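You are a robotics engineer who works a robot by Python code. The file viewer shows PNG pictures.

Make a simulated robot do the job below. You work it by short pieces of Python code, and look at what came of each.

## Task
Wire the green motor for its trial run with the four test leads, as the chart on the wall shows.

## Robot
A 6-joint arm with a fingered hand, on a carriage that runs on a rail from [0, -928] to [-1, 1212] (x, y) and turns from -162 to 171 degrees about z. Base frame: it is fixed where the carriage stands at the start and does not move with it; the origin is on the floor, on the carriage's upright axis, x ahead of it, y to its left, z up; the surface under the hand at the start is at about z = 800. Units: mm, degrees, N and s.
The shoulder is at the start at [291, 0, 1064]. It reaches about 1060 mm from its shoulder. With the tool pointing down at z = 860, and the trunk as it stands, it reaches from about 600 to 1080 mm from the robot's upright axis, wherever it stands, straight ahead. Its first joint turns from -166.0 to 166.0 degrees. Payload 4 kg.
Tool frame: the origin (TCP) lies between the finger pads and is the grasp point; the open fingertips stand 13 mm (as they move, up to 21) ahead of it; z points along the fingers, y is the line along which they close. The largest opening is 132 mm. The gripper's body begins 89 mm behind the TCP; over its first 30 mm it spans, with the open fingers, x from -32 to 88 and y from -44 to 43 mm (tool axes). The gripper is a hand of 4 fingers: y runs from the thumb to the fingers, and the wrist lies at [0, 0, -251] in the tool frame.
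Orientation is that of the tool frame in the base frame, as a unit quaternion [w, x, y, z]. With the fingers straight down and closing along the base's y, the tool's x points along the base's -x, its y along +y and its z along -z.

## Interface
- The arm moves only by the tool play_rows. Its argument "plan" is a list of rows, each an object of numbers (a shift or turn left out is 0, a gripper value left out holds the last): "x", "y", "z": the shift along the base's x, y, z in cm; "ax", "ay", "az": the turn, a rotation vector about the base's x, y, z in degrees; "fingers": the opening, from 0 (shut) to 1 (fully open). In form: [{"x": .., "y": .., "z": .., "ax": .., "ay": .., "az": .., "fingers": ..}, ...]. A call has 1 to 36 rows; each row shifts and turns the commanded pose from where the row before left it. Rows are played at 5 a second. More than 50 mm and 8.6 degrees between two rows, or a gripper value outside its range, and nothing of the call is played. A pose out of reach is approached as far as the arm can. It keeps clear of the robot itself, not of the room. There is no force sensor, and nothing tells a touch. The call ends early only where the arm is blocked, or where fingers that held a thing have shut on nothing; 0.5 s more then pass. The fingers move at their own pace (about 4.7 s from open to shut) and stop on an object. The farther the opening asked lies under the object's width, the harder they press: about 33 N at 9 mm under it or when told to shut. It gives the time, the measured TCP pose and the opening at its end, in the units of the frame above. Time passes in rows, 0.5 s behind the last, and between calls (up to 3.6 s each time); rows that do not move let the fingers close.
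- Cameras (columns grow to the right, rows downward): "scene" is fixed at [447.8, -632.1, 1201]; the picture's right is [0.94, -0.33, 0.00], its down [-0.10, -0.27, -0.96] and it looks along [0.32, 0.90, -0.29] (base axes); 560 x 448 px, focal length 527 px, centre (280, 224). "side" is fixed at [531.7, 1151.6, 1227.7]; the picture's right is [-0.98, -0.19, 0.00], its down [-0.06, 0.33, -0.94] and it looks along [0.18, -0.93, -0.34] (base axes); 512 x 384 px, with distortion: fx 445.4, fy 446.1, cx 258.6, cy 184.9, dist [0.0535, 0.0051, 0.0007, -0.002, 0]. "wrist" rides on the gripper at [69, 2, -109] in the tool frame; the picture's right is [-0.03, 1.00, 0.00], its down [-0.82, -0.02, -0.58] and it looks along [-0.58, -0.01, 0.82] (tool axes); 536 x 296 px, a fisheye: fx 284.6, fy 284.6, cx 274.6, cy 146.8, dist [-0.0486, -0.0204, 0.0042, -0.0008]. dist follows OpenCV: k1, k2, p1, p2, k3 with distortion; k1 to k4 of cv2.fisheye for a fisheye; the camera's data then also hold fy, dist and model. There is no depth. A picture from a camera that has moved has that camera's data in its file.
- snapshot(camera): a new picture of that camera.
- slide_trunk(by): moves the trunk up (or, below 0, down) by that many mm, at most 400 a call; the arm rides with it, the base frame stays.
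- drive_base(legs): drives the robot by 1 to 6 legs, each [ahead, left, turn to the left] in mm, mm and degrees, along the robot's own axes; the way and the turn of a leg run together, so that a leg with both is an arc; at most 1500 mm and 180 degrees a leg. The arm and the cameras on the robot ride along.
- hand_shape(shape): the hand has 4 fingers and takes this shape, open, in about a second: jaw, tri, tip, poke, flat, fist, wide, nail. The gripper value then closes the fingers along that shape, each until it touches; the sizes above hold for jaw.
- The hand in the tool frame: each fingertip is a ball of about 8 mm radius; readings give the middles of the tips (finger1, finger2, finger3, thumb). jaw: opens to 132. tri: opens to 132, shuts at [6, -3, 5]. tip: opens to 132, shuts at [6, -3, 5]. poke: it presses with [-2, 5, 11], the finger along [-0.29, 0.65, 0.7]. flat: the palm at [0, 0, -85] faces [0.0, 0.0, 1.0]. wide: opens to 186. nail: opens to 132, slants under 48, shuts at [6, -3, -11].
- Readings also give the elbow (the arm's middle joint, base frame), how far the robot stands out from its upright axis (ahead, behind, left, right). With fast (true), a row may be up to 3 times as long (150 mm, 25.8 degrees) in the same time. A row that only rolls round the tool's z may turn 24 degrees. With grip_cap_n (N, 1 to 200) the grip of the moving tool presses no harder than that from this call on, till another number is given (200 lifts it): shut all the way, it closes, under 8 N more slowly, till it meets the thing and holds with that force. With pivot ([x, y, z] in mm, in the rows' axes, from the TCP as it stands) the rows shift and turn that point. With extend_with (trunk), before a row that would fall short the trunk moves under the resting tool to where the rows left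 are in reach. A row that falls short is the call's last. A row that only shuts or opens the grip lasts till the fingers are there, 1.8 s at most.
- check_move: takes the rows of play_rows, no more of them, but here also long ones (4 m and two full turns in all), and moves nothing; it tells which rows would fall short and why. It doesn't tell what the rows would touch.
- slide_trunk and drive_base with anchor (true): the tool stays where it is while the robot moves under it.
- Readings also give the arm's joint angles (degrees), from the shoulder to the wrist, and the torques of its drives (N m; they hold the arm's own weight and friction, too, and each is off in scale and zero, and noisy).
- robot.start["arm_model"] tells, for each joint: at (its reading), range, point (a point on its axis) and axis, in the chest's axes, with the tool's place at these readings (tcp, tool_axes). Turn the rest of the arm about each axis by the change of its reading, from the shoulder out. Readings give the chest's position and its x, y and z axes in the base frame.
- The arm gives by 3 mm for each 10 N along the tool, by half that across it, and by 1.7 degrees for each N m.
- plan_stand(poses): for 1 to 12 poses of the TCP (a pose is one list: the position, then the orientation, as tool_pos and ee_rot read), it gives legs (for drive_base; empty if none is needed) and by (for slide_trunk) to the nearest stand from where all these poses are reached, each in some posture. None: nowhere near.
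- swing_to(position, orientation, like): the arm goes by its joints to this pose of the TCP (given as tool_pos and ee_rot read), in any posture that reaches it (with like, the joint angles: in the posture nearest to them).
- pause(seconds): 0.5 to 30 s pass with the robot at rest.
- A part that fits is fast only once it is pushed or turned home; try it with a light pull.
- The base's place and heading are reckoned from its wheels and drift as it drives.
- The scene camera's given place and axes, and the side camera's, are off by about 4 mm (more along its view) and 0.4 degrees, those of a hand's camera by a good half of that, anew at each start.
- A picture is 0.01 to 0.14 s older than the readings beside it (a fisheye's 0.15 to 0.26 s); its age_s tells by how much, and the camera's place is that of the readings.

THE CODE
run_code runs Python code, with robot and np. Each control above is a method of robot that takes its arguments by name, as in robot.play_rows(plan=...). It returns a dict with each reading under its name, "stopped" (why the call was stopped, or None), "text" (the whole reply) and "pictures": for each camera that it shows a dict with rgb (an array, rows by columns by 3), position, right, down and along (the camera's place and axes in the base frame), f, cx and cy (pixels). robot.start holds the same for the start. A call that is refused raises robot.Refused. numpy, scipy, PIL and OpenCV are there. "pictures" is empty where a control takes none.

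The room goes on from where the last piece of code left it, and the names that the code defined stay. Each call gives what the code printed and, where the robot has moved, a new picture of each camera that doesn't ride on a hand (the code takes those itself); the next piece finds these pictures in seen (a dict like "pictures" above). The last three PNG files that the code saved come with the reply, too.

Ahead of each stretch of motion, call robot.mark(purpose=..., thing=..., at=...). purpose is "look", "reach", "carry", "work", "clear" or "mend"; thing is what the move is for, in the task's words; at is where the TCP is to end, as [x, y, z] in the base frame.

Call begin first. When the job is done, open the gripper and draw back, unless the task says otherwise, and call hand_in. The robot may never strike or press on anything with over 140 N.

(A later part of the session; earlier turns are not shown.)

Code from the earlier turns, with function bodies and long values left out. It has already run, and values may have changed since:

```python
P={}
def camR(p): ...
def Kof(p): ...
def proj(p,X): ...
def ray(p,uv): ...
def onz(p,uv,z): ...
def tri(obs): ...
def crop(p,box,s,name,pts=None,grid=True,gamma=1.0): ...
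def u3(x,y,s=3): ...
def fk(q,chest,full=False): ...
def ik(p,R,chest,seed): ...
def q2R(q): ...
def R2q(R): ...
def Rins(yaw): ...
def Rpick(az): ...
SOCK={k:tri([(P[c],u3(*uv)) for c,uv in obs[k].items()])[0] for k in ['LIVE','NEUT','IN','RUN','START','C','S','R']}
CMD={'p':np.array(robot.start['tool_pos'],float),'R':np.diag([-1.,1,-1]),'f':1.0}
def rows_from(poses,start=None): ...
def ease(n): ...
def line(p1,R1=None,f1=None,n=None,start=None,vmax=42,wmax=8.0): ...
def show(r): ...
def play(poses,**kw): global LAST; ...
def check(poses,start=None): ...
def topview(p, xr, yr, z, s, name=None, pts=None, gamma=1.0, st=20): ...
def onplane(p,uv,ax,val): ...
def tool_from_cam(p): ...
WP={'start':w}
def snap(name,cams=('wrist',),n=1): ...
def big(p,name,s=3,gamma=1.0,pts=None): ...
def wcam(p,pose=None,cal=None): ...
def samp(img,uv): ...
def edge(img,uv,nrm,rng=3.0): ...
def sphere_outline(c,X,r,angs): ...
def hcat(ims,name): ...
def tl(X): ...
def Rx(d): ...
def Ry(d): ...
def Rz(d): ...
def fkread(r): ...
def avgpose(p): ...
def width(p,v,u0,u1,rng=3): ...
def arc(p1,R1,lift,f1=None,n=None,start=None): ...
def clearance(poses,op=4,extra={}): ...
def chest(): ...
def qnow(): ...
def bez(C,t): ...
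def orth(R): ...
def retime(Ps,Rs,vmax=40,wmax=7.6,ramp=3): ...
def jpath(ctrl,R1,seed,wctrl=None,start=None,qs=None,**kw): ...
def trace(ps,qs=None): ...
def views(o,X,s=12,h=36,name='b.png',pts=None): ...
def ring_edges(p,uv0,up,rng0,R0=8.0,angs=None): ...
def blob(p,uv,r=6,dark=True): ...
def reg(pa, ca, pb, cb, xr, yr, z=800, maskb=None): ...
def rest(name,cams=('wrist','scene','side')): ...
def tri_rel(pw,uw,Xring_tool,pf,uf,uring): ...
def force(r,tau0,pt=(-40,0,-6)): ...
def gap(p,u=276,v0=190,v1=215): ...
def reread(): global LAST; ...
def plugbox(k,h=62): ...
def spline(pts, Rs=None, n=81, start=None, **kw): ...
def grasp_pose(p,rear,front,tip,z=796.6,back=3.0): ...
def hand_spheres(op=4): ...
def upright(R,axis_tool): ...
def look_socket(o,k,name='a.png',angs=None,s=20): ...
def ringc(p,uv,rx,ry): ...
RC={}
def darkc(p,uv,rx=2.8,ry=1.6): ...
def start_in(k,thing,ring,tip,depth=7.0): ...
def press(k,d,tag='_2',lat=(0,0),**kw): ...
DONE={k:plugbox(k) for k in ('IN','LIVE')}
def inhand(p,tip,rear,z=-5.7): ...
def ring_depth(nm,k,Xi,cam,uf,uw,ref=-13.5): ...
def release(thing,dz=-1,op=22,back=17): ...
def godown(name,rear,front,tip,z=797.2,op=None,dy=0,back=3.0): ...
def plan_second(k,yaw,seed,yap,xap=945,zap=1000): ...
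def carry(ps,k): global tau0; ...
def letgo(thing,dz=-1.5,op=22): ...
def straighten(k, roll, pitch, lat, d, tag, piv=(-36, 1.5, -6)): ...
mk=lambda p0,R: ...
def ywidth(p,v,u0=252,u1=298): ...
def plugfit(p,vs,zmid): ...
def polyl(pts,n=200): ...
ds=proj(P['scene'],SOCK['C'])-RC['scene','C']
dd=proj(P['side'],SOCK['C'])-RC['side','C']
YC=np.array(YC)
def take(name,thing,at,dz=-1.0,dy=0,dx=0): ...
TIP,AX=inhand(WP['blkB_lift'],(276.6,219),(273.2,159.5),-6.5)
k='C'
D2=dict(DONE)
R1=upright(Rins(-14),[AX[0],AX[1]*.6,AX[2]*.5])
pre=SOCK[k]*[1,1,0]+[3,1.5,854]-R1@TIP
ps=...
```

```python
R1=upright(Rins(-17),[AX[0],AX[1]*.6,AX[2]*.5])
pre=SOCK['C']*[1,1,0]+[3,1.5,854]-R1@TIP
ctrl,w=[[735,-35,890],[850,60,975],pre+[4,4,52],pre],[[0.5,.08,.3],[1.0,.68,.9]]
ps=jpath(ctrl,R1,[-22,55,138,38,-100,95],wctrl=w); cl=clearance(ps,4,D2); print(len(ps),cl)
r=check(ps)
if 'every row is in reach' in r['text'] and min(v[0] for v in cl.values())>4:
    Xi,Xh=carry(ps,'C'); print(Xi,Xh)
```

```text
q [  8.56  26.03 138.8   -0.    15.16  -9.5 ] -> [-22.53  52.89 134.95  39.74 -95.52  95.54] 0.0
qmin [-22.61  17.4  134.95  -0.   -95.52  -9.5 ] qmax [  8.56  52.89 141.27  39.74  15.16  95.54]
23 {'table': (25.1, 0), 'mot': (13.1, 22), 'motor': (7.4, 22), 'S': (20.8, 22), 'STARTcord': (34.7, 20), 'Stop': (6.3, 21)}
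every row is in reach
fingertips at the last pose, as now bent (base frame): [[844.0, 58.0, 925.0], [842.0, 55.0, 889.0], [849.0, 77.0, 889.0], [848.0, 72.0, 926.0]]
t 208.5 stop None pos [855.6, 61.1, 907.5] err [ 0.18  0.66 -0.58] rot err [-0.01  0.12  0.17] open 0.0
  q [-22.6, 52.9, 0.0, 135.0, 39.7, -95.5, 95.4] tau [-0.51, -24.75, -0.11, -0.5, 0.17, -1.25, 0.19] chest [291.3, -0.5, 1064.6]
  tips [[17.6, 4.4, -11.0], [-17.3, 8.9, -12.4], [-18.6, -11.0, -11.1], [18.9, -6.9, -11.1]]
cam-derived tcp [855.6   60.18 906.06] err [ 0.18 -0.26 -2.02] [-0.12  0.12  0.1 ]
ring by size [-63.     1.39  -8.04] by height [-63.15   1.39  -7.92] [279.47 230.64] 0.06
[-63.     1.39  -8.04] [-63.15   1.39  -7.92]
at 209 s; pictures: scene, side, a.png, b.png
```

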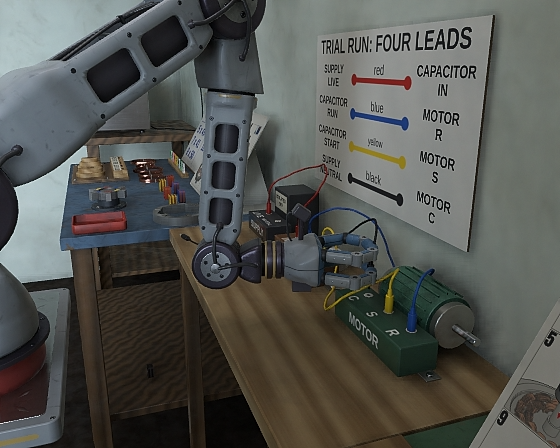

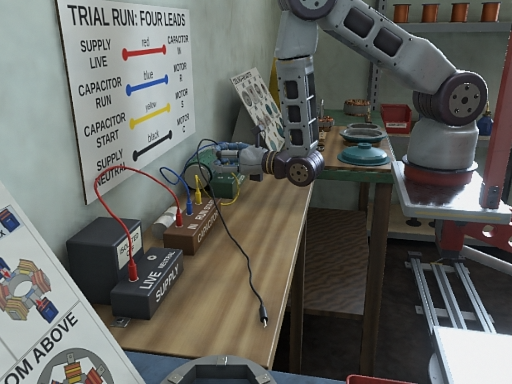

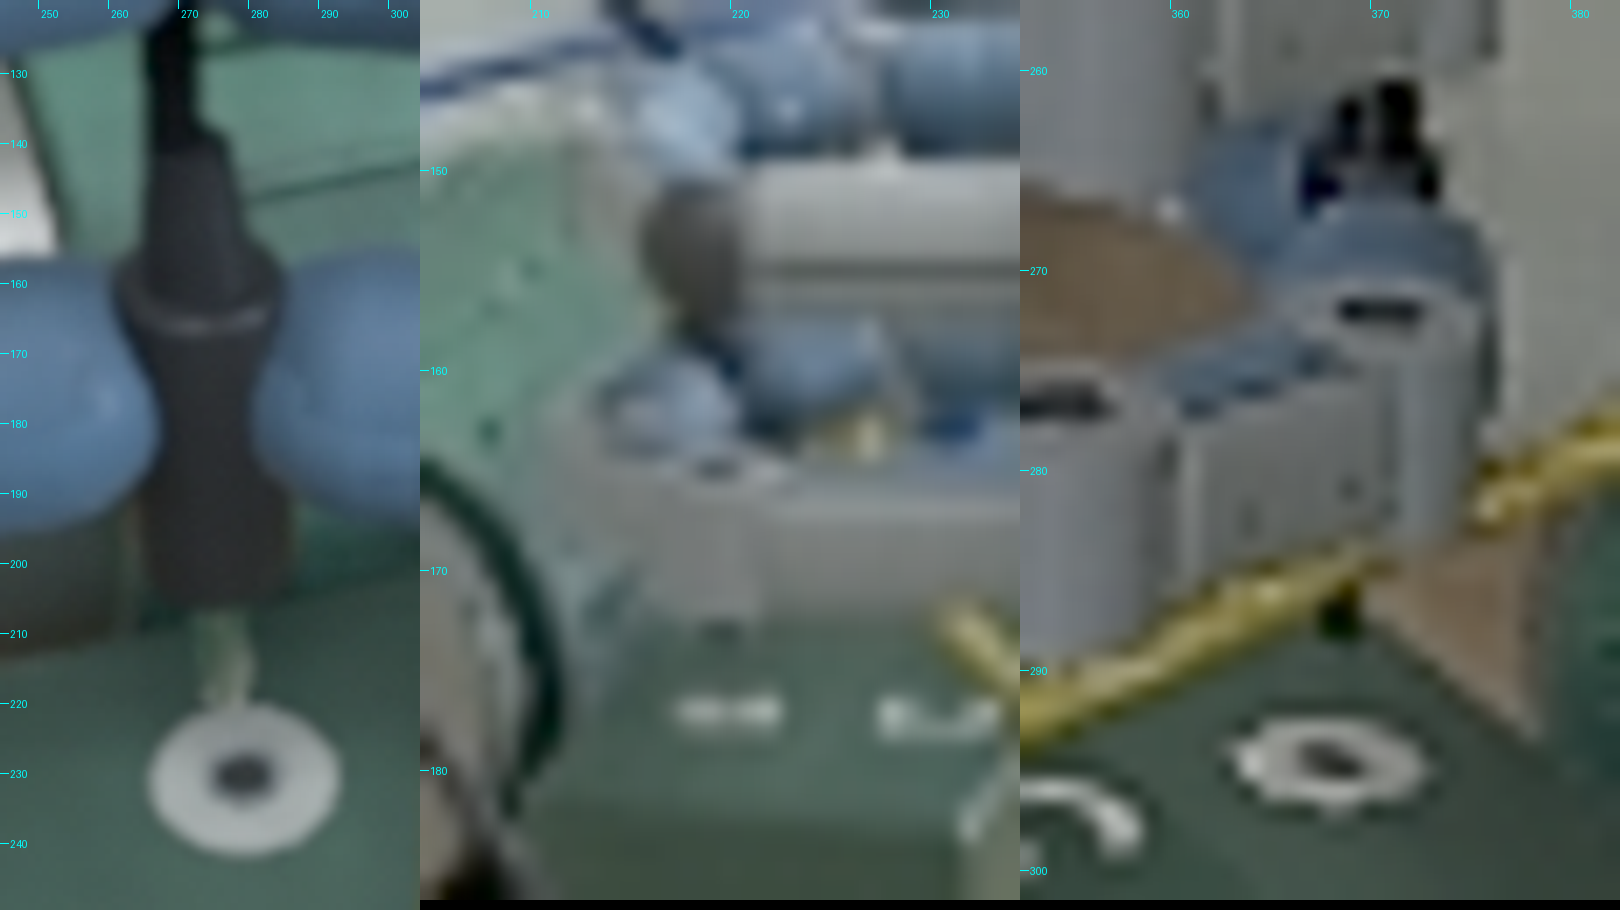

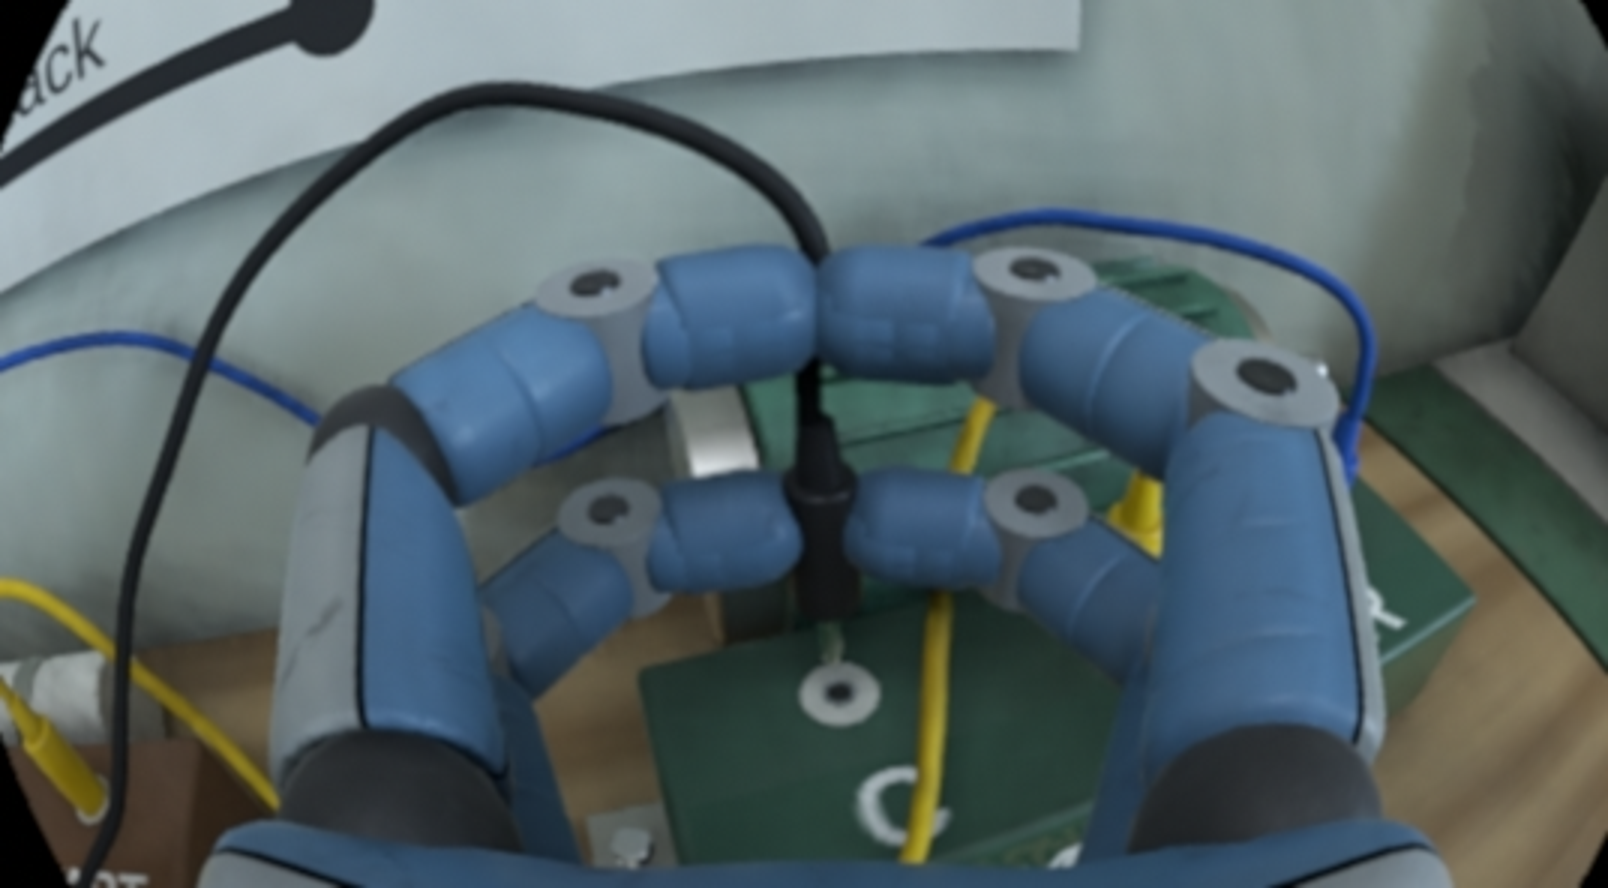

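```python
Xs=ring_depth('C_pre','C',Xi,'scene',(370.6,272),(1037,499))
p=WP['C_pre']; ring=(Xs+Xi+Xh)/3
t1=tri_rel(p,(277,220.3),ring,P['scene'],(368.5,288.2),RC['scene','C']); t2=tri_rel(p,(277,220.3),ring,P['side'],(219.4,173.4),RC['side','C'])
print(ring,t1,t2,RC['scene','C'],RC['side','C'])
print('rear',tri_rel(p,(273,160),ring,P['scene'],(370,264.8),RC['scene','C']))
```

```text
screw [370.66 272.22] [344.88 166.03] (array([-10.97,  31.23, -13.5 ]), [array([-0.1, -0.4]), array([-0.1,  0.1])]) ring [-62.43   1.39  -8.48]
[-62.86   1.39  -8.15] (array([-52.5 ,   0.09,  -7.98]), [array([-0.2, -1.2]), array([-0.3,  0.3])]) (array([-52.43,  -0.01,  -8.01]), [array([-0.3, -1.2]), array([0.2, 0.2])]) [367.85 294.65] [220.09 177.16]
rear (array([-11.65,  -0.81,  -7.32]), [array([0. , 0.1]), array([ 0., -0.])])
at 209 s; pictures: none, as the robot has not moved
```

```python
o=start_in('C','black lead plug into MOTOR C',ring,(-53,0.05,-8.1)); print(gap(o['wrist'],277,195,222))
```

```text
shift [-0.5  -1.16 -0.  ] height 9.867732587463538
t 211.2 stop None pos [855.7, 61.1, 890.3] err [ 0.78  1.81 -0.91] rot err [-0.09  0.13 -0.07] open 0.0
  q [-22.5, 55.6, 0.0, 133.9, 39.7, -96.6, 96.4] tau [0.04, -22.66, -0.46, -0.18, 0.0, -0.42, 0.13] chest [291.2, -0.5, 1064.7]
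  tips [[17.6, 4.4, -11.0], [-17.3, 8.9, -12.4], [-18.6, -11.0, -11.1], [18.7, -8.1, -9.7]]
cam-derived tcp [854.98  59.04 891.79] err [ 0.06 -0.24  0.58] [-0.12  0.21  0.09]
F [ 2.62  0.09 -0.07]
ring by size [-48.14   0.21  -7.23] by height [-46.3    0.24  -8.86] [276.9  212.96] 0.05
[(206.0, 38.6), (209.7, 5.6), (212.9, 9.5), (217.5, 26.4)]
at 212 s; pictures: scene, side, a.png
```

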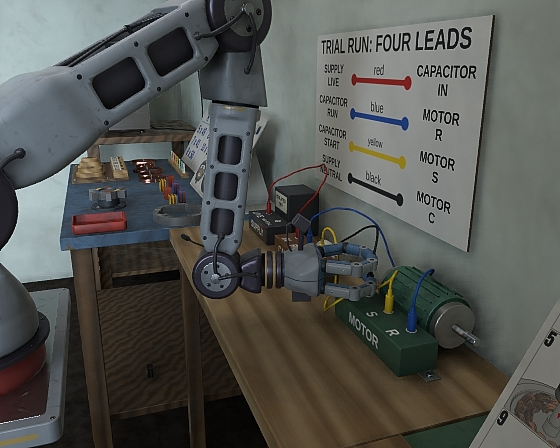

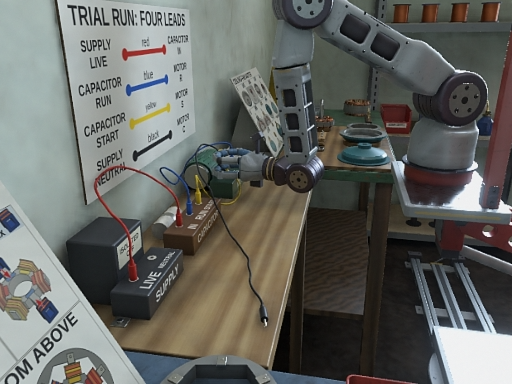

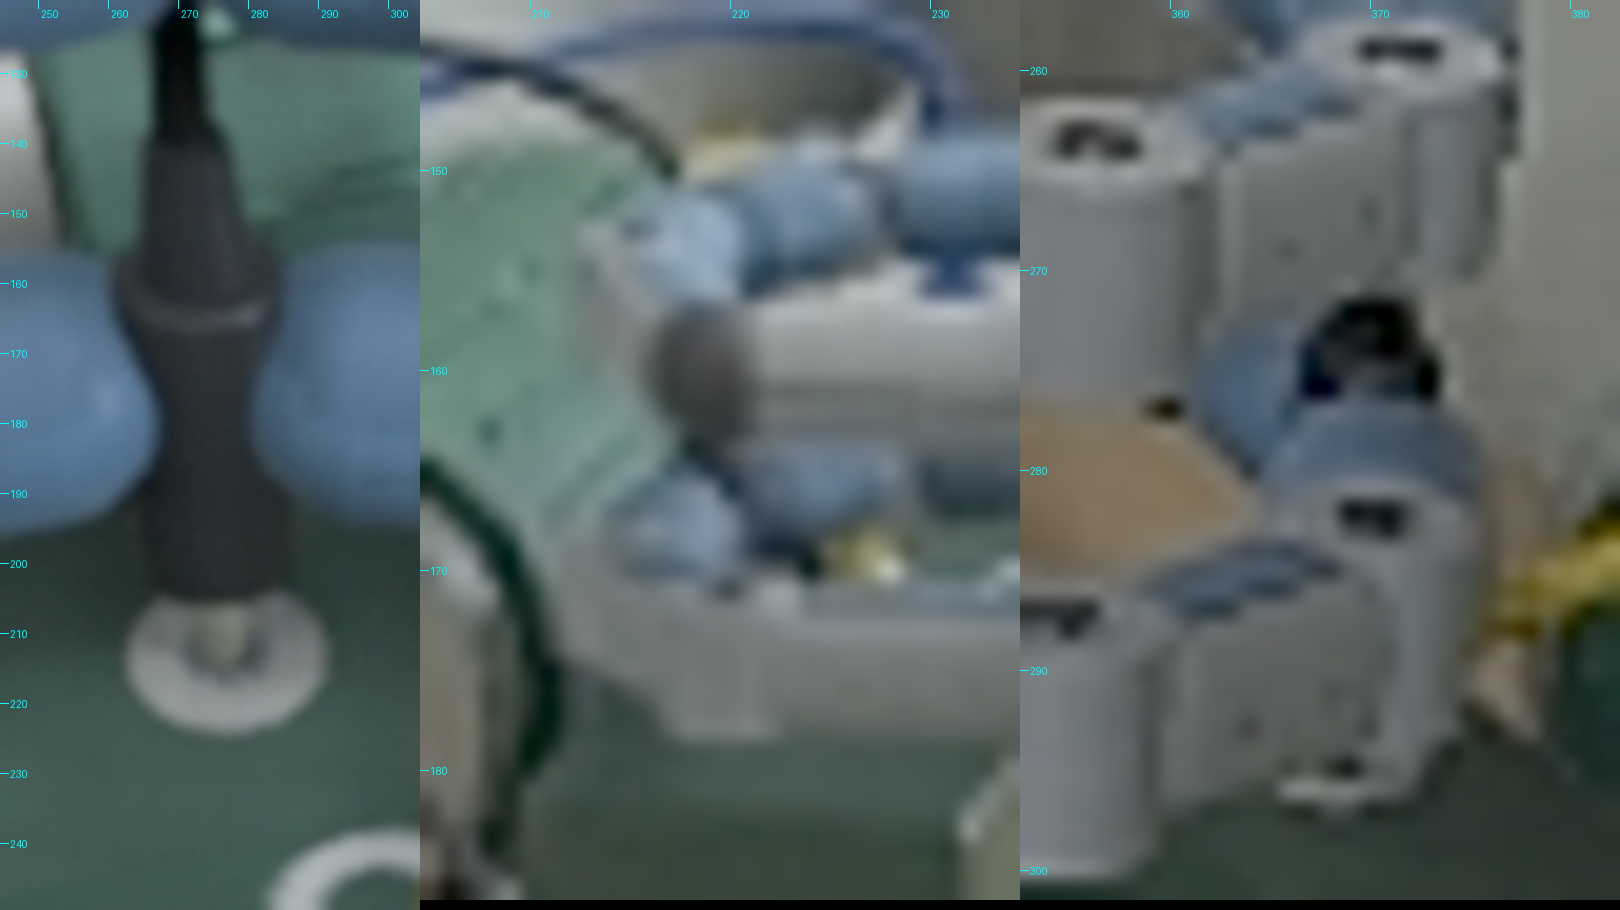

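```python
F=press('C',15,grip_cap_n=22); big(WP['C_2'],'b.png')
```

```text
t 213.3 stop None pos [855.3, 60.2, 879.0] err [0.38 0.91 2.79] rot err [-0.02  0.04 -0.01] open 0.0
  q [-22.5, 57.5, 0.0, 133.0, 39.8, -97.6, 97.1] tau [-1.02, -15.72, -0.01, 1.71, -0.52, 2.32, 0.17] chest [291.5, 0.3, 1064.7]
  tips [[17.6, 4.4, -11.0], [-17.3, 8.9, -12.4], [-18.6, -11.0, -11.1], [18.3, -7.0, -11.3]]
cam-derived tcp [853.99  58.63 878.87] err [-0.93 -0.65  2.66] [0.01 0.02 0.04]
F [15.03  1.2  -0.06] edges [(205.8, 52.7), (209.2, 37.6)]
at 214 s; pictures: scene, side, a.png, b.png
```

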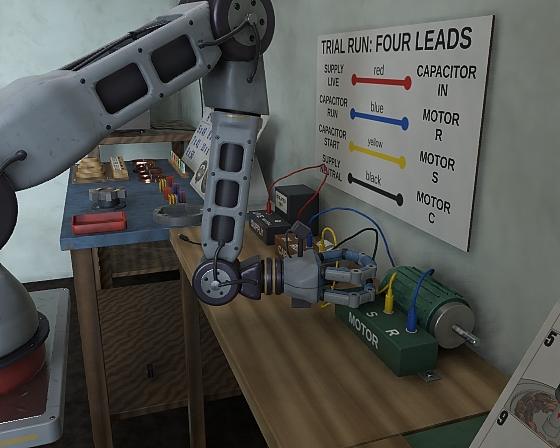

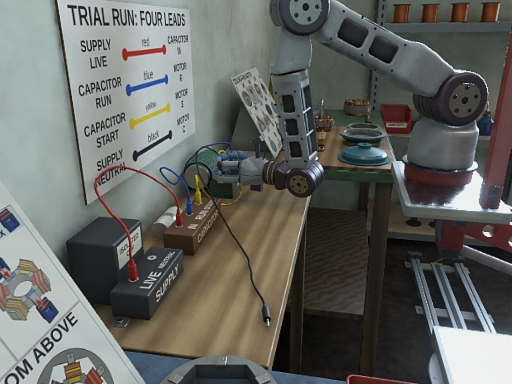

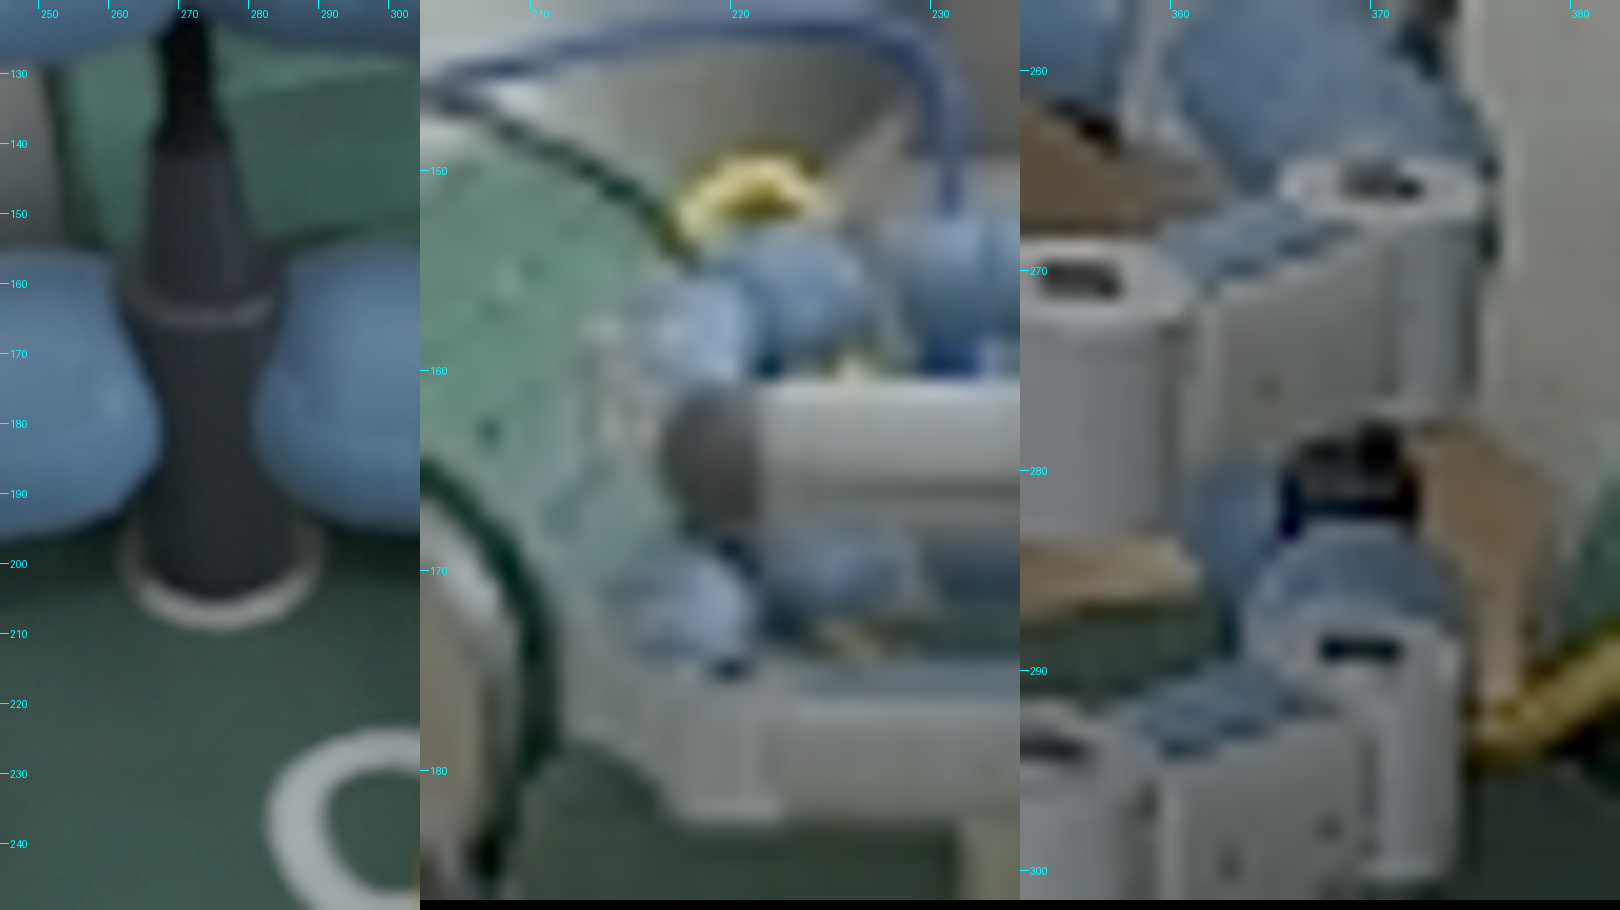

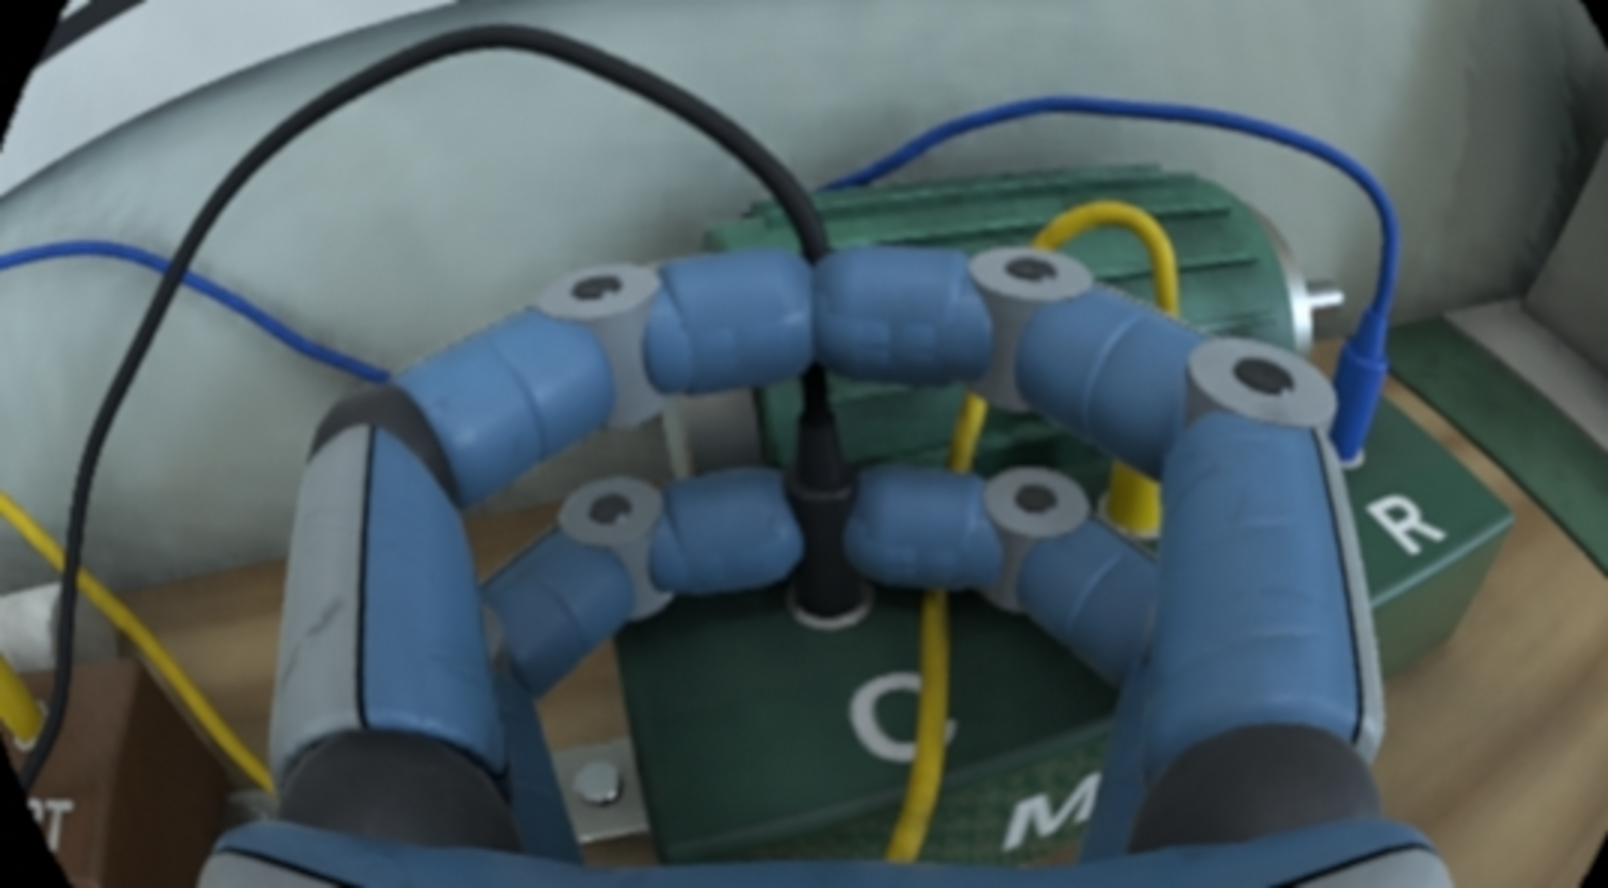

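```python
F=press('C',-6.2,'_3')
hcat([topview(WP['C_3_side'],(580,900),(180,700),804,2.2,gamma=.7),crop(WP['C_3_side'],(225,260,305,350),8,None,gamma=.7)],'b.png')
```

```text
t 214.5 stop None pos [855.3, 61.0, 881.6] err [ 0.38  1.71 -0.81] rot err [-0.04  0.45  0.25] open 0.0
  q [-22.5, 57.0, 0.0, 133.3, 39.7, -97.2, 96.9] tau [0.42, -25.87, -0.13, -0.17, -0.15, -1.51, 0.11] chest [292.0, 0.4, 1064.4]
  tips [[17.6, 4.4, -11.0], [-17.3, 8.9, -12.4], [-18.6, -11.0, -11.1], [18.3, -7.0, -11.3]]
cam-derived tcp [855.03  59.65 880.29] err [ 0.11  0.37 -2.12] [0.   0.4  0.06]
F [-1.97 -0.4   0.31] edges [(205.9, 45.3), (209.4, 31.2)]
at 215 s; pictures: scene, side, a.png, b.png
```

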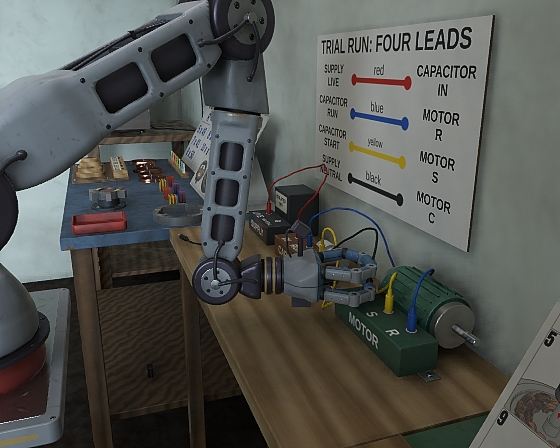

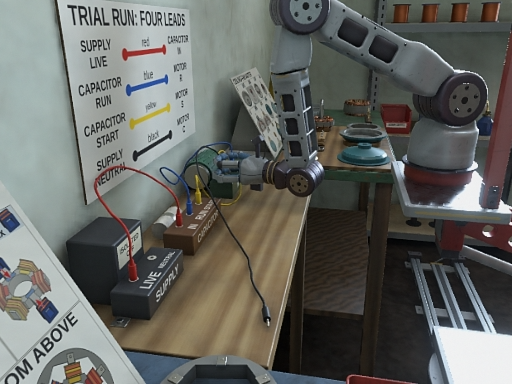

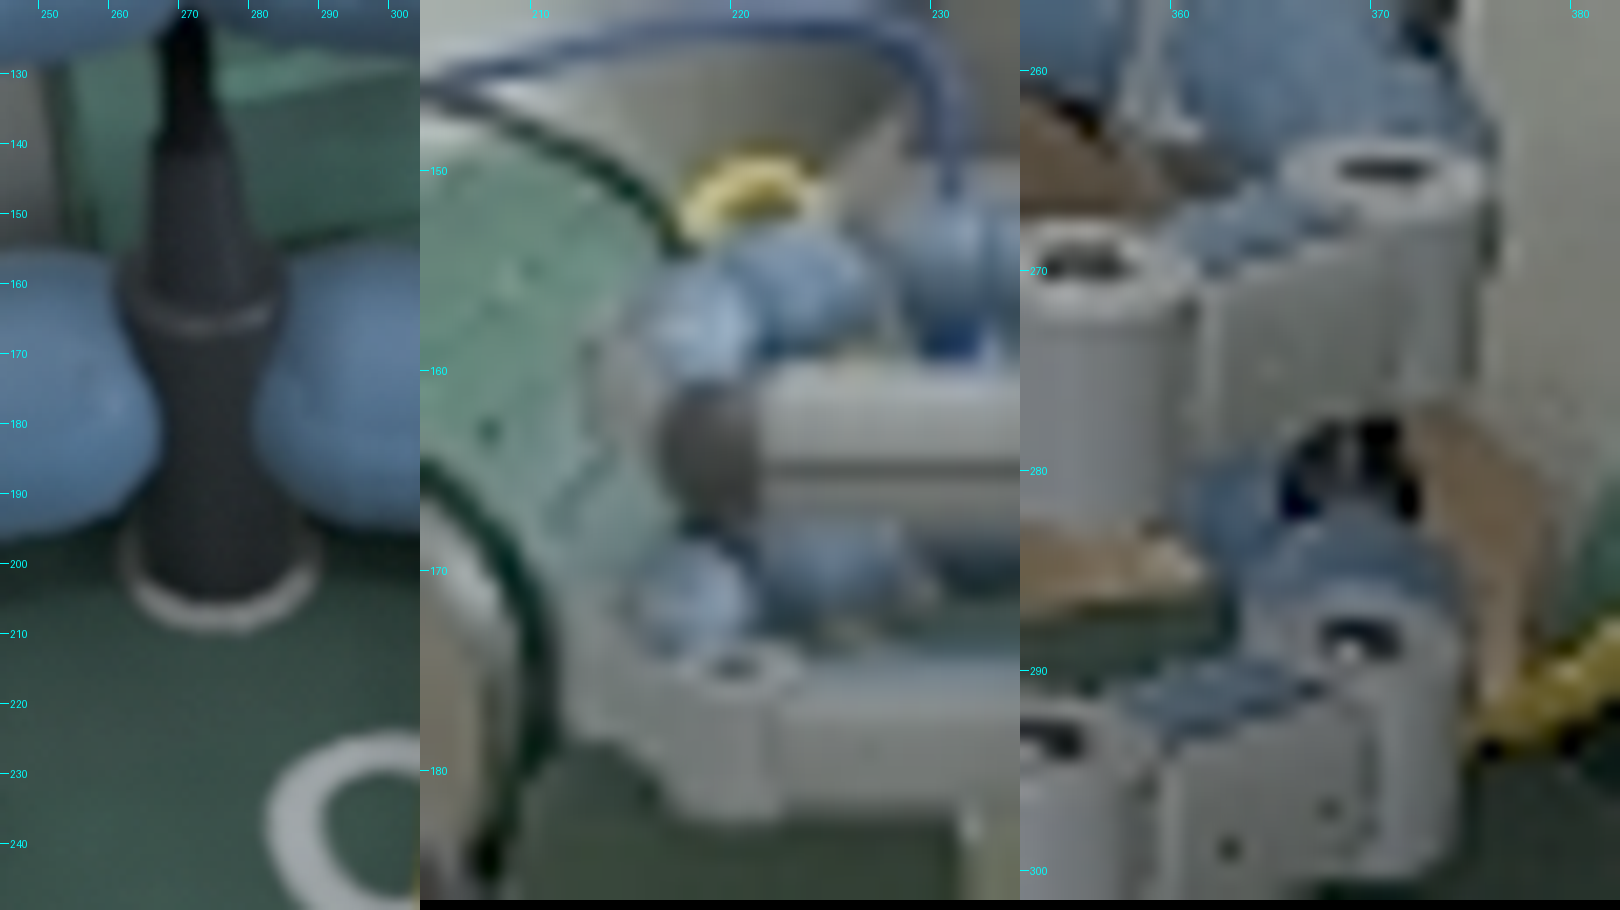

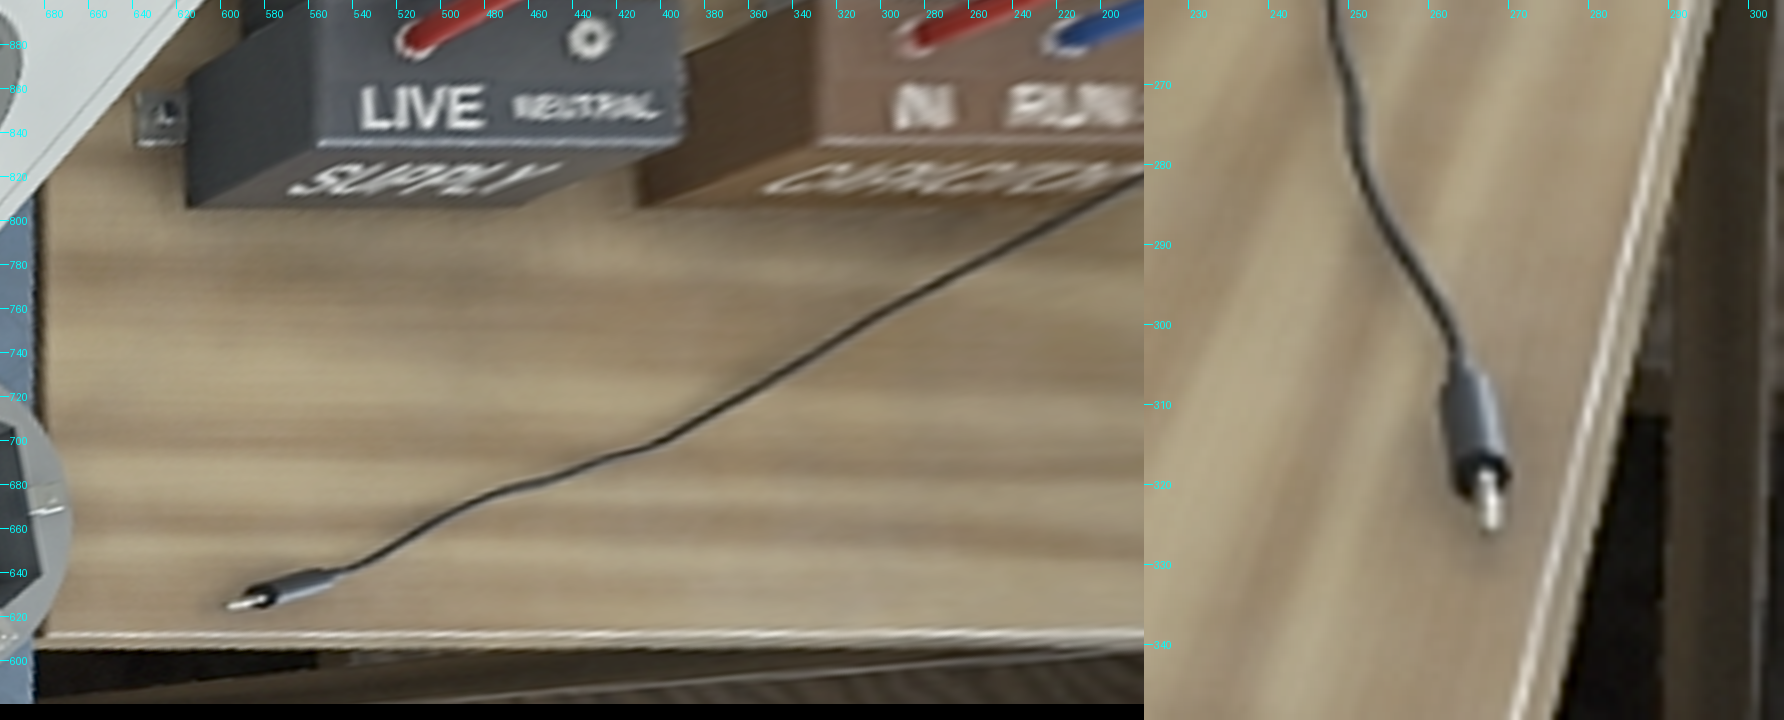

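```python
hcat([crop(WP['C_3_side'],(185,130,265,290),6,None,gamma=.7),crop(WP['C_3_scene'],(270,205,400,300),8,None,gamma=.7)],'a.png')
ps_=WP['C_3_side']
A=[onz(ps_,u,805.7)+[-4,11,0] for u in [(265.1,308.6),(266.8,319),(268,324.8)]]; print(A); az=np.degrees(np.arctan2(*(A[2]-A[0])[[1,0]])); print(az)
```

```text
[array([631.74, 569.07, 805.7 ]), array([624.53, 594.58, 805.7 ]), array([620.36, 607.95, 805.7 ])]
106.32081812668324
at 215 s; pictures: a.png
```

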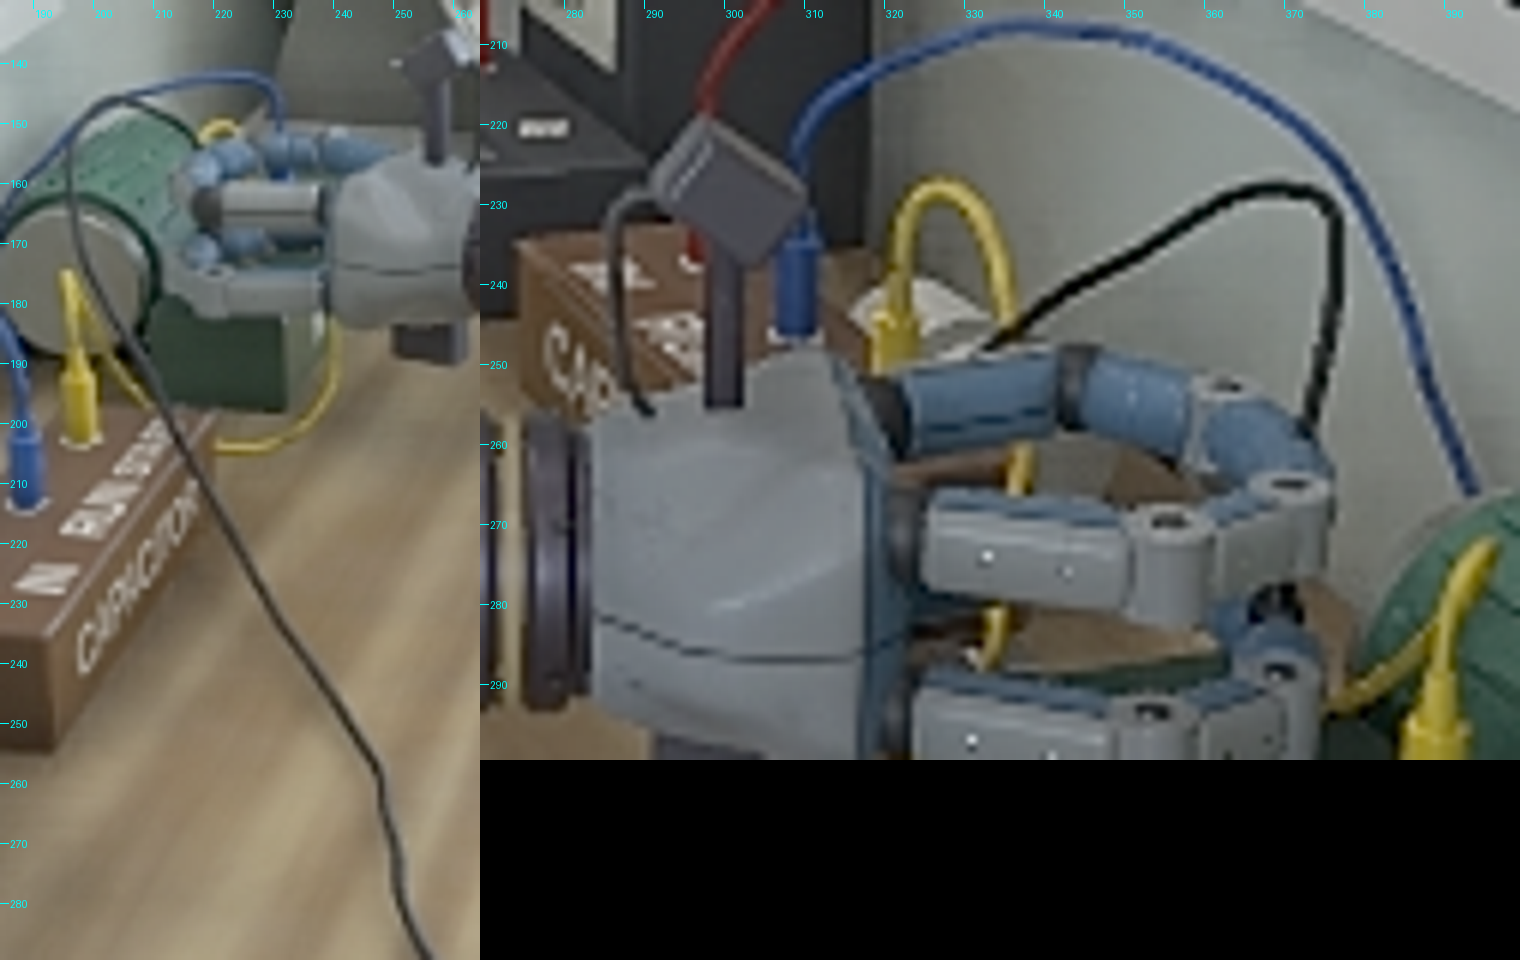

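```python
sd=polyl([(217,153.5),(210,148),(203,146),(197,151),(196,160),(197.5,171),(203,185),(212,199),(220,214),(230,232),(240,247),(247,258)])
BC=[]
for u in [(373,257),(376,245),(376.5,233),(370,228),(360,231),(350,237),(340,243),(333,248)]:
    best=min((sum(np.linalg.norm(x) for x in e),tuple(X)) for X,e in (tri([(P['scene'],np.array(u)+ds),(P['side'],s+dd)]) for s in sd))
    print(u,np.array(best[1]),round(best[0],2)); BC.append(best[1])
BC+= [onz(P['side'],(214,203),847),onz(P['side'],(230,232),820),onz(P['side'],(247,258),803),[670,490,802],[637,555,802]]
BC=np.array(BC); print(BC[8:])
BCd=np.array([np.interp(np.linspace(0,len(BC)-1,120),np.arange(len(BC)),BC[:,i]) for i in range(3)]).T
def cordclear(ps,C,op=22):
    S=hand_spheres(op); return np.array([(np.linalg.norm((S[:,:3]@R.T+p)[:,None]-C[None],axis=2)-S[:,3:4]).min() for p,R,_ in ps]).round()
DONE['C']=plugbox('C'); DONE['Stop']=D2['Stop']
Rg=Rpick(106); g=(A[0]+A[1])/2; a_=(A[2]-A[0])/np.linalg.norm(A[2]-A[0]); tgt=g-3*a_-Rg@[-18,0,0]; tgt[2]=842; print(tgt)
R=CMD['R']; p0=CMD['p']+[0,0,-1]-R[:,2]*17+[0,0,6]; qs,_=ik(p0,R,chest(),qnow())
for ctrl,w in [([p0-R[:,2]*30+[0,0,30],[810,150,950],[720,380,950],tgt+[0,0,70],tgt],[[-.5,0.2,0],[0,.55,.25],[1,.85,.6]]),
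               ([p0-R[:,2]*25+[0,0,30],[815,150,950],[720,380,950],tgt+[0,0,70],tgt],[[0,0.25,0.05],[0.3,.6,.3],[1,.85,.65]])]:
    ps=jpath(ctrl,Rg,[-58,40,100,0,40,-136],wctrl=w,start=(p0,R),qs=qs,wmax=8.3,ramp=2.5)
    print(len(ps),clearance(ps,22,DONE)); print(cordclear(ps,BCd))
trace(ps)
```

```text
(373, 257) [887.29 122.49 884.67] 0.37
(376, 245) [890.29 120.14 906.8 ] 0.0
(376.5, 233) [874.76  94.69 937.39] 0.24
(370, 228) [871.3  110.51 941.97] 0.0
(360, 231) [877.34 155.21 923.1 ] 0.28
(350, 237) [837.66 116.38 927.89] 0.24
(340, 243) [857.91 193.56 890.35] 0.24
(333, 248) [849.11 203.43 878.75] 0.28
[[811.46 241.05 847.  ]
 [752.17 327.42 820.  ]
 [699.92 399.45 803.  ]
 [670.   490.   802.  ]
 [637.   555.   802.  ]]
[633.94 561.64 842.  ]
q [-24.13  56.36 135.7   41.69 -98.53  98.52] -> [ -58.65   49.32   81.8    -0.     48.87 -137.35] 0.0
qmin [ -58.65   20.47   81.8    -0.    -98.53 -137.35] qmax [-24.13  56.36 141.11  49.13  48.87  98.52]
42 {'table': (40.8, 0), 'mot': (16.4, 0), 'motor': (25.2, 0), 'START': (59.0, 6), 'S': (29.4, 0), 'STARTcord': (18.9, 3), 'C': (10.1, 0), 'Stop': (24.0, 0)}
[ 10.   3.  10.  22.  35.  44.  54.  66.  75.  84.  93.  96.  98. 100. 102. 103. 104. 105. 105. 105. 104. 103. 103. 103. 103. 102. 101.  99.  96.
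  93.  90.  87.  83.  78.  74.  70.  65.  60.  55.  49.  45.  44.]
q [-24.13  56.36 135.7   41.69 -98.53  98.52] -> [ -58.65   49.32   81.8    -0.     48.87 -137.35] 0.0
qmin [ -58.65   20.11   81.8    -0.    -98.53 -137.35] qmax [-24.13  56.36 142.75  41.69  48.87  98.52]
41 {'table': (41.3, 0), 'mot': (16.2, 0), 'motor': (24.6, 0), 'S': (27.8, 0), 'STARTcord': (20.5, 4), 'C': (9.0, 0), 'Stop': (22.5, 0)}
[ 11.   5.   4.  11.  24.  30.  40.  47.  54.  64.  74.  85.  95.  97.  98. 100. 101. 103. 104. 104. 104. 103. 103. 104. 104. 105. 102. 100.  97.
  94.  91.  87.  82.  78.  73.  68.  62.  56.  50.  46.  44.]
[837.  65. 890.] [-24.  55. 137.  42. -96.  98.] 0.0 z [ 0.96 -0.29 -0.04] x [ 0.03 -0.01  1.  ]
[833.  69. 896.] [-25.  50. 139.  41. -90.  95.] 0.0 z [ 0.95 -0.29 -0.12] x [ 0.12 -0.02  0.99]
[826.  80. 906.] [-26.  44. 141.  41. -80.  89.] 0.0 z [ 0.94 -0.26 -0.24] x [0.25 0.01 0.97]
[819.  96. 913.] [-27.  38. 142.  39. -70.  82.] 0.0 z [ 0.92 -0.21 -0.34] x [0.36 0.07 0.93]
[813. 114. 919.] [-27.  33. 143.  38. -62.  75.] 0.0 z [ 0.9  -0.15 -0.42] x [0.44 0.15 0.89]
[807. 133. 923.] [-28.  30. 143.  36. -55.  68.] 0.0 z [ 0.87 -0.09 -0.48] x [0.49 0.25 0.84]
[800. 151. 927.] [-28.  27. 142.  35. -49.  61.] 0.0 z [ 0.84 -0.03 -0.53] x [0.51 0.35 0.78]
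[794. 170. 929.] [-29.  25. 142.  33. -43.  55.] 0.0 z [ 0.82  0.02 -0.58] x [0.51 0.46 0.73]
[788. 188. 931.] [-30.  23. 141.  32. -38.  48.] 0.0 z [ 0.78  0.07 -0.62] x [0.48 0.57 0.67]
[781. 206. 932.] [-30.  22. 140.  30. -34.  42.] 0.0 z [ 0.75  0.12 -0.65] x [0.43 0.66 0.61]
[775. 224. 933.] [-31.  21. 139.  29. -29.  36.] 0.0 z [ 0.72  0.16 -0.68] x [0.36 0.75 0.55]
[768. 241. 934.] [-32.  21. 138.  27. -25.  30.] 0.0 z [ 0.68  0.2  -0.71] x [0.27 0.83 0.49]
[762. 258. 934.] [-33.  20. 137.  26. -21.  25.] 0.0 z [ 0.64  0.23 -0.73] x [0.18 0.88 0.43]
[756. 275. 934.] [-34.  20. 135.  25. -18.  19.] 0.0 z [ 0.61  0.26 -0.75] x [0.07 0.93 0.37]
[749. 292. 933.] [-35.  20. 134.  23. -14.  13.] 0.0 z [ 0.57  0.28 -0.77] x [-0.05  0.95  0.31]
[743. 308. 933.] [-36.  20. 132.  22. -11.   8.] 0.0 z [ 0.53  0.3  -0.79] x [-0.17  0.95  0.25]
[737. 324. 932.] [-37.  21. 131.  21.  -7.   2.] 0.0 z [ 0.49  0.32 -0.81] x [-0.29  0.94  0.19]
[730. 339. 931.] [-38.  21. 129.  19.  -4.  -3.] 0.0 z [ 0.45  0.33 -0.83] x [-0.4   0.9   0.14]
[724. 354. 929.] [-39.  22. 127.  18.  -1.  -8.] 0.0 z [ 0.42  0.33 -0.84] x [-0.52  0.85  0.08]
[718. 369. 928.] [-41.  23. 125.  17.   2. -15.] 0.0 z [ 0.38  0.34 -0.86] x [-0.62  0.78  0.03]
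[712. 384. 926.] [-42.  24. 123.  16.   4. -20.] 0.0 z [ 0.35  0.34 -0.87] x [-0.72  0.69 -0.02]
[706. 398. 924.] [-43.  24. 121.  14.   7. -25.] 0.0 z [ 0.32  0.34 -0.89] x [-0.8   0.59 -0.06]
[700. 412. 922.] [-44.  25. 119.  13.  10. -31.] 0.0 z [ 0.29  0.33 -0.9 ] x [-0.87  0.48 -0.1 ]
[695. 425. 919.] [-45.  27. 117.  12.  13. -36.] 0.0 z [ 0.26  0.33 -0.91] x [-0.92  0.36 -0.13]
[689. 439. 917.] [-47.  28. 115.  11.  15. -42.] 0.0 z [ 0.23  0.32 -0.92] x [-0.96  0.22 -0.16]
[683. 451. 914.] [-48.  29. 112.  10.  18. -48.] 0.0 z [ 0.2   0.3  -0.93] x [-0.98  0.09 -0.19]
[678. 464. 910.] [-49.  30. 110.   9.  20. -53.] 0.0 z [ 0.18  0.29 -0.94] x [-0.98 -0.05 -0.2 ]
[673. 476. 907.] [-50.  31. 108.   8.  23. -59.] 0.0 z [ 0.16  0.27 -0.95] x [-0.96 -0.19 -0.22]
[668. 487. 903.] [-51.  33. 106.   7.  25. -65.] 0.0 z [ 0.14  0.25 -0.96] x [-0.92 -0.32 -0.22]
[663. 498. 899.] [-52.  34. 103.   6.  27. -71.] 0.0 z [ 0.12  0.24 -0.96] x [-0.86 -0.45 -0.22]
[658. 509. 895.] [-53.  36. 101.   5.  30. -77.] 0.0 z [ 0.11  0.22 -0.97] x [-0.79 -0.57 -0.22]
[654. 518. 891.] [-54.  37.  99.   4.  32. -83.] 0.0 z [ 0.09  0.19 -0.98] x [-0.7  -0.68 -0.2 ]
[650. 527. 886.] [-55.  39.  96.   3.  34. -90.] 0.0 z [ 0.08  0.17 -0.98] x [-0.6  -0.78 -0.19]
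[646. 536. 881.] [-56.  40.  94.   2.  36. -96.] 0.0 z [ 0.07  0.15 -0.99] x [-0.49 -0.86 -0.16]
[643. 543. 875.] [ -57.   42.   92.    2.   39. -103.] 0.0 z [ 0.06  0.12 -0.99] x [-0.37 -0.92 -0.14]
[640. 549. 869.] [ -57.   43.   90.    1.   41. -110.] 0.0 z [ 0.05  0.1  -0.99] x [-0.24 -0.97 -0.11]
[637. 555. 863.] [ -58.   45.   88.    1.   43. -117.] 0.0 z [ 0.04  0.07 -1.  ] x [-0.1  -0.99 -0.08]
[635. 559. 856.] [ -58.   46.   85.    0.   45. -124.] 0.0 z [ 0.03  0.05 -1.  ] x [ 0.03 -1.   -0.05]
[634. 561. 848.] [ -59.   48.   83.    0.   47. -131.] 0.0 z [ 0.01  0.02 -1.  ] x [ 0.17 -0.99 -0.02]
[634. 562. 844.] [ -59.   49.   82.    0.   48. -136.] 0.0 z [ 0.    0.01 -1.  ] x [ 0.25 -0.97 -0.  ]
[634. 562. 842.] [ -59.   49.   82.   -0.   49. -137.] 0.0 z [-0. -0. -1.] x [ 0.28 -0.96  0.  ]
at 215 s; pictures: none, as the robot has not moved
```

```python
BC[5]=[868,175,906]; BC[0]=[850,65,905]; BC[1]=[862,78,922]
BCd=np.array([np.interp(np.linspace(0,len(BC)-1,120),np.arange(len(BC)),BC[:,i]) for i in range(3)]).T
p0,R=release('black lead plug in MOTOR C',dz=-1)
ctrl,w=[p0-R[:,2]*30+[0,0,30],[810,150,950],[720,380,950],tgt+[0,0,70],tgt],[[-.4,0.2,0],[0.1,.55,.27],[1,.85,.62]]
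ps=jpath(ctrl,Rg,[-58,40,100,0,40,-136],wctrl=w,wmax=9.9,ramp=2.5); print(len(ps),clearance(ps,22,DONE),cordclear(ps,BCd))
r=robot.check_move(plan=rows_from(ps)) if False else check(ps)
if 'every row is in reach' in r['text']:
    robot.mark(purpose='reach',thing='black lead, far plug',at=[634,562,797])
    play(ps,fast=True); o=rest('blkA_pre'); big(o['wrist'],'a.png'); views(o,SOCK['C'],10,42,'b.png')
```

```text
t 216.6 stop None pos [837.9, 66.1, 886.6] err [-0.76  1.85 -0.97] rot err [-0.16  0.22 -0.  ] open 22.6
  q [-24.2, 56.4, 0.0, 135.6, 41.6, -98.2, 98.2] tau [0.4, -24.23, -0.28, -0.41, 0.17, -1.32, 0.1] chest [292.0, 0.4, 1064.5]
  tips [[17.8, 19.0, -11.2], [-18.0, 18.8, -11.3], [-17.8, -18.5, -10.1], [18.2, -18.2, -11.6]]
q [-24.13  56.36 135.7   41.69 -98.53  98.52] -> [ -58.65   49.32   81.8    -0.     48.87 -137.35] 0.0
qmin [ -58.65   20.45   81.8    -0.    -98.53 -137.35] qmax [-24.13  56.36 141.76  46.96  48.87  98.52]
36 {'table': (42.9, 0), 'mot': (17.0, 0), 'motor': (25.9, 0), 'START': (59.4, 5), 'S': (29.8, 0), 'STARTcord': (20.1, 3), 'C': (10.4, 0), 'Stop': (24.3, 0)} [ 19.  29.  45.  57.  67.  74.  81.  87.  91.  94.  97.  99. 101. 102. 104. 105. 105. 104. 103. 103. 103. 103. 102.  99.  96.  93.  89.  84.  80.
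  74.  69.  63.  57.  50.  46.  44.]
every row is in reach
fingertips at the last pose, as now bent (base frame): [[621.0, 540.0, 852.0], [611.0, 575.0, 852.0], [647.0, 586.0, 851.0], [657.0, 551.0, 852.0]]
t 224.3 stop None pos [634.5, 564.0, 840.4] err [ 0.56  2.36 -1.6 ] rot err [ 0.09 -0.07  0.01] open 22.7
  q [-58.7, 49.6, 0.0, 81.3, -0.1, 49.1, -137.2] tau [0.15, -30.61, 0.24, -7.08, -0.03, 0.06, 0.07] chest [292.0, 0.4, 1064.5]
  tips [[17.8, 19.0, -11.2], [-18.0, 18.8, -11.3], [-17.8, -18.5, -10.1], [18.2, -18.2, -11.6]]
cam-derived tcp [634.35 562.27 840.93] err [ 0.41  0.63 -1.07] [ 0.05 -0.07 -0.  ]
at 224 s; pictures: scene, side, a.png, b.png
```

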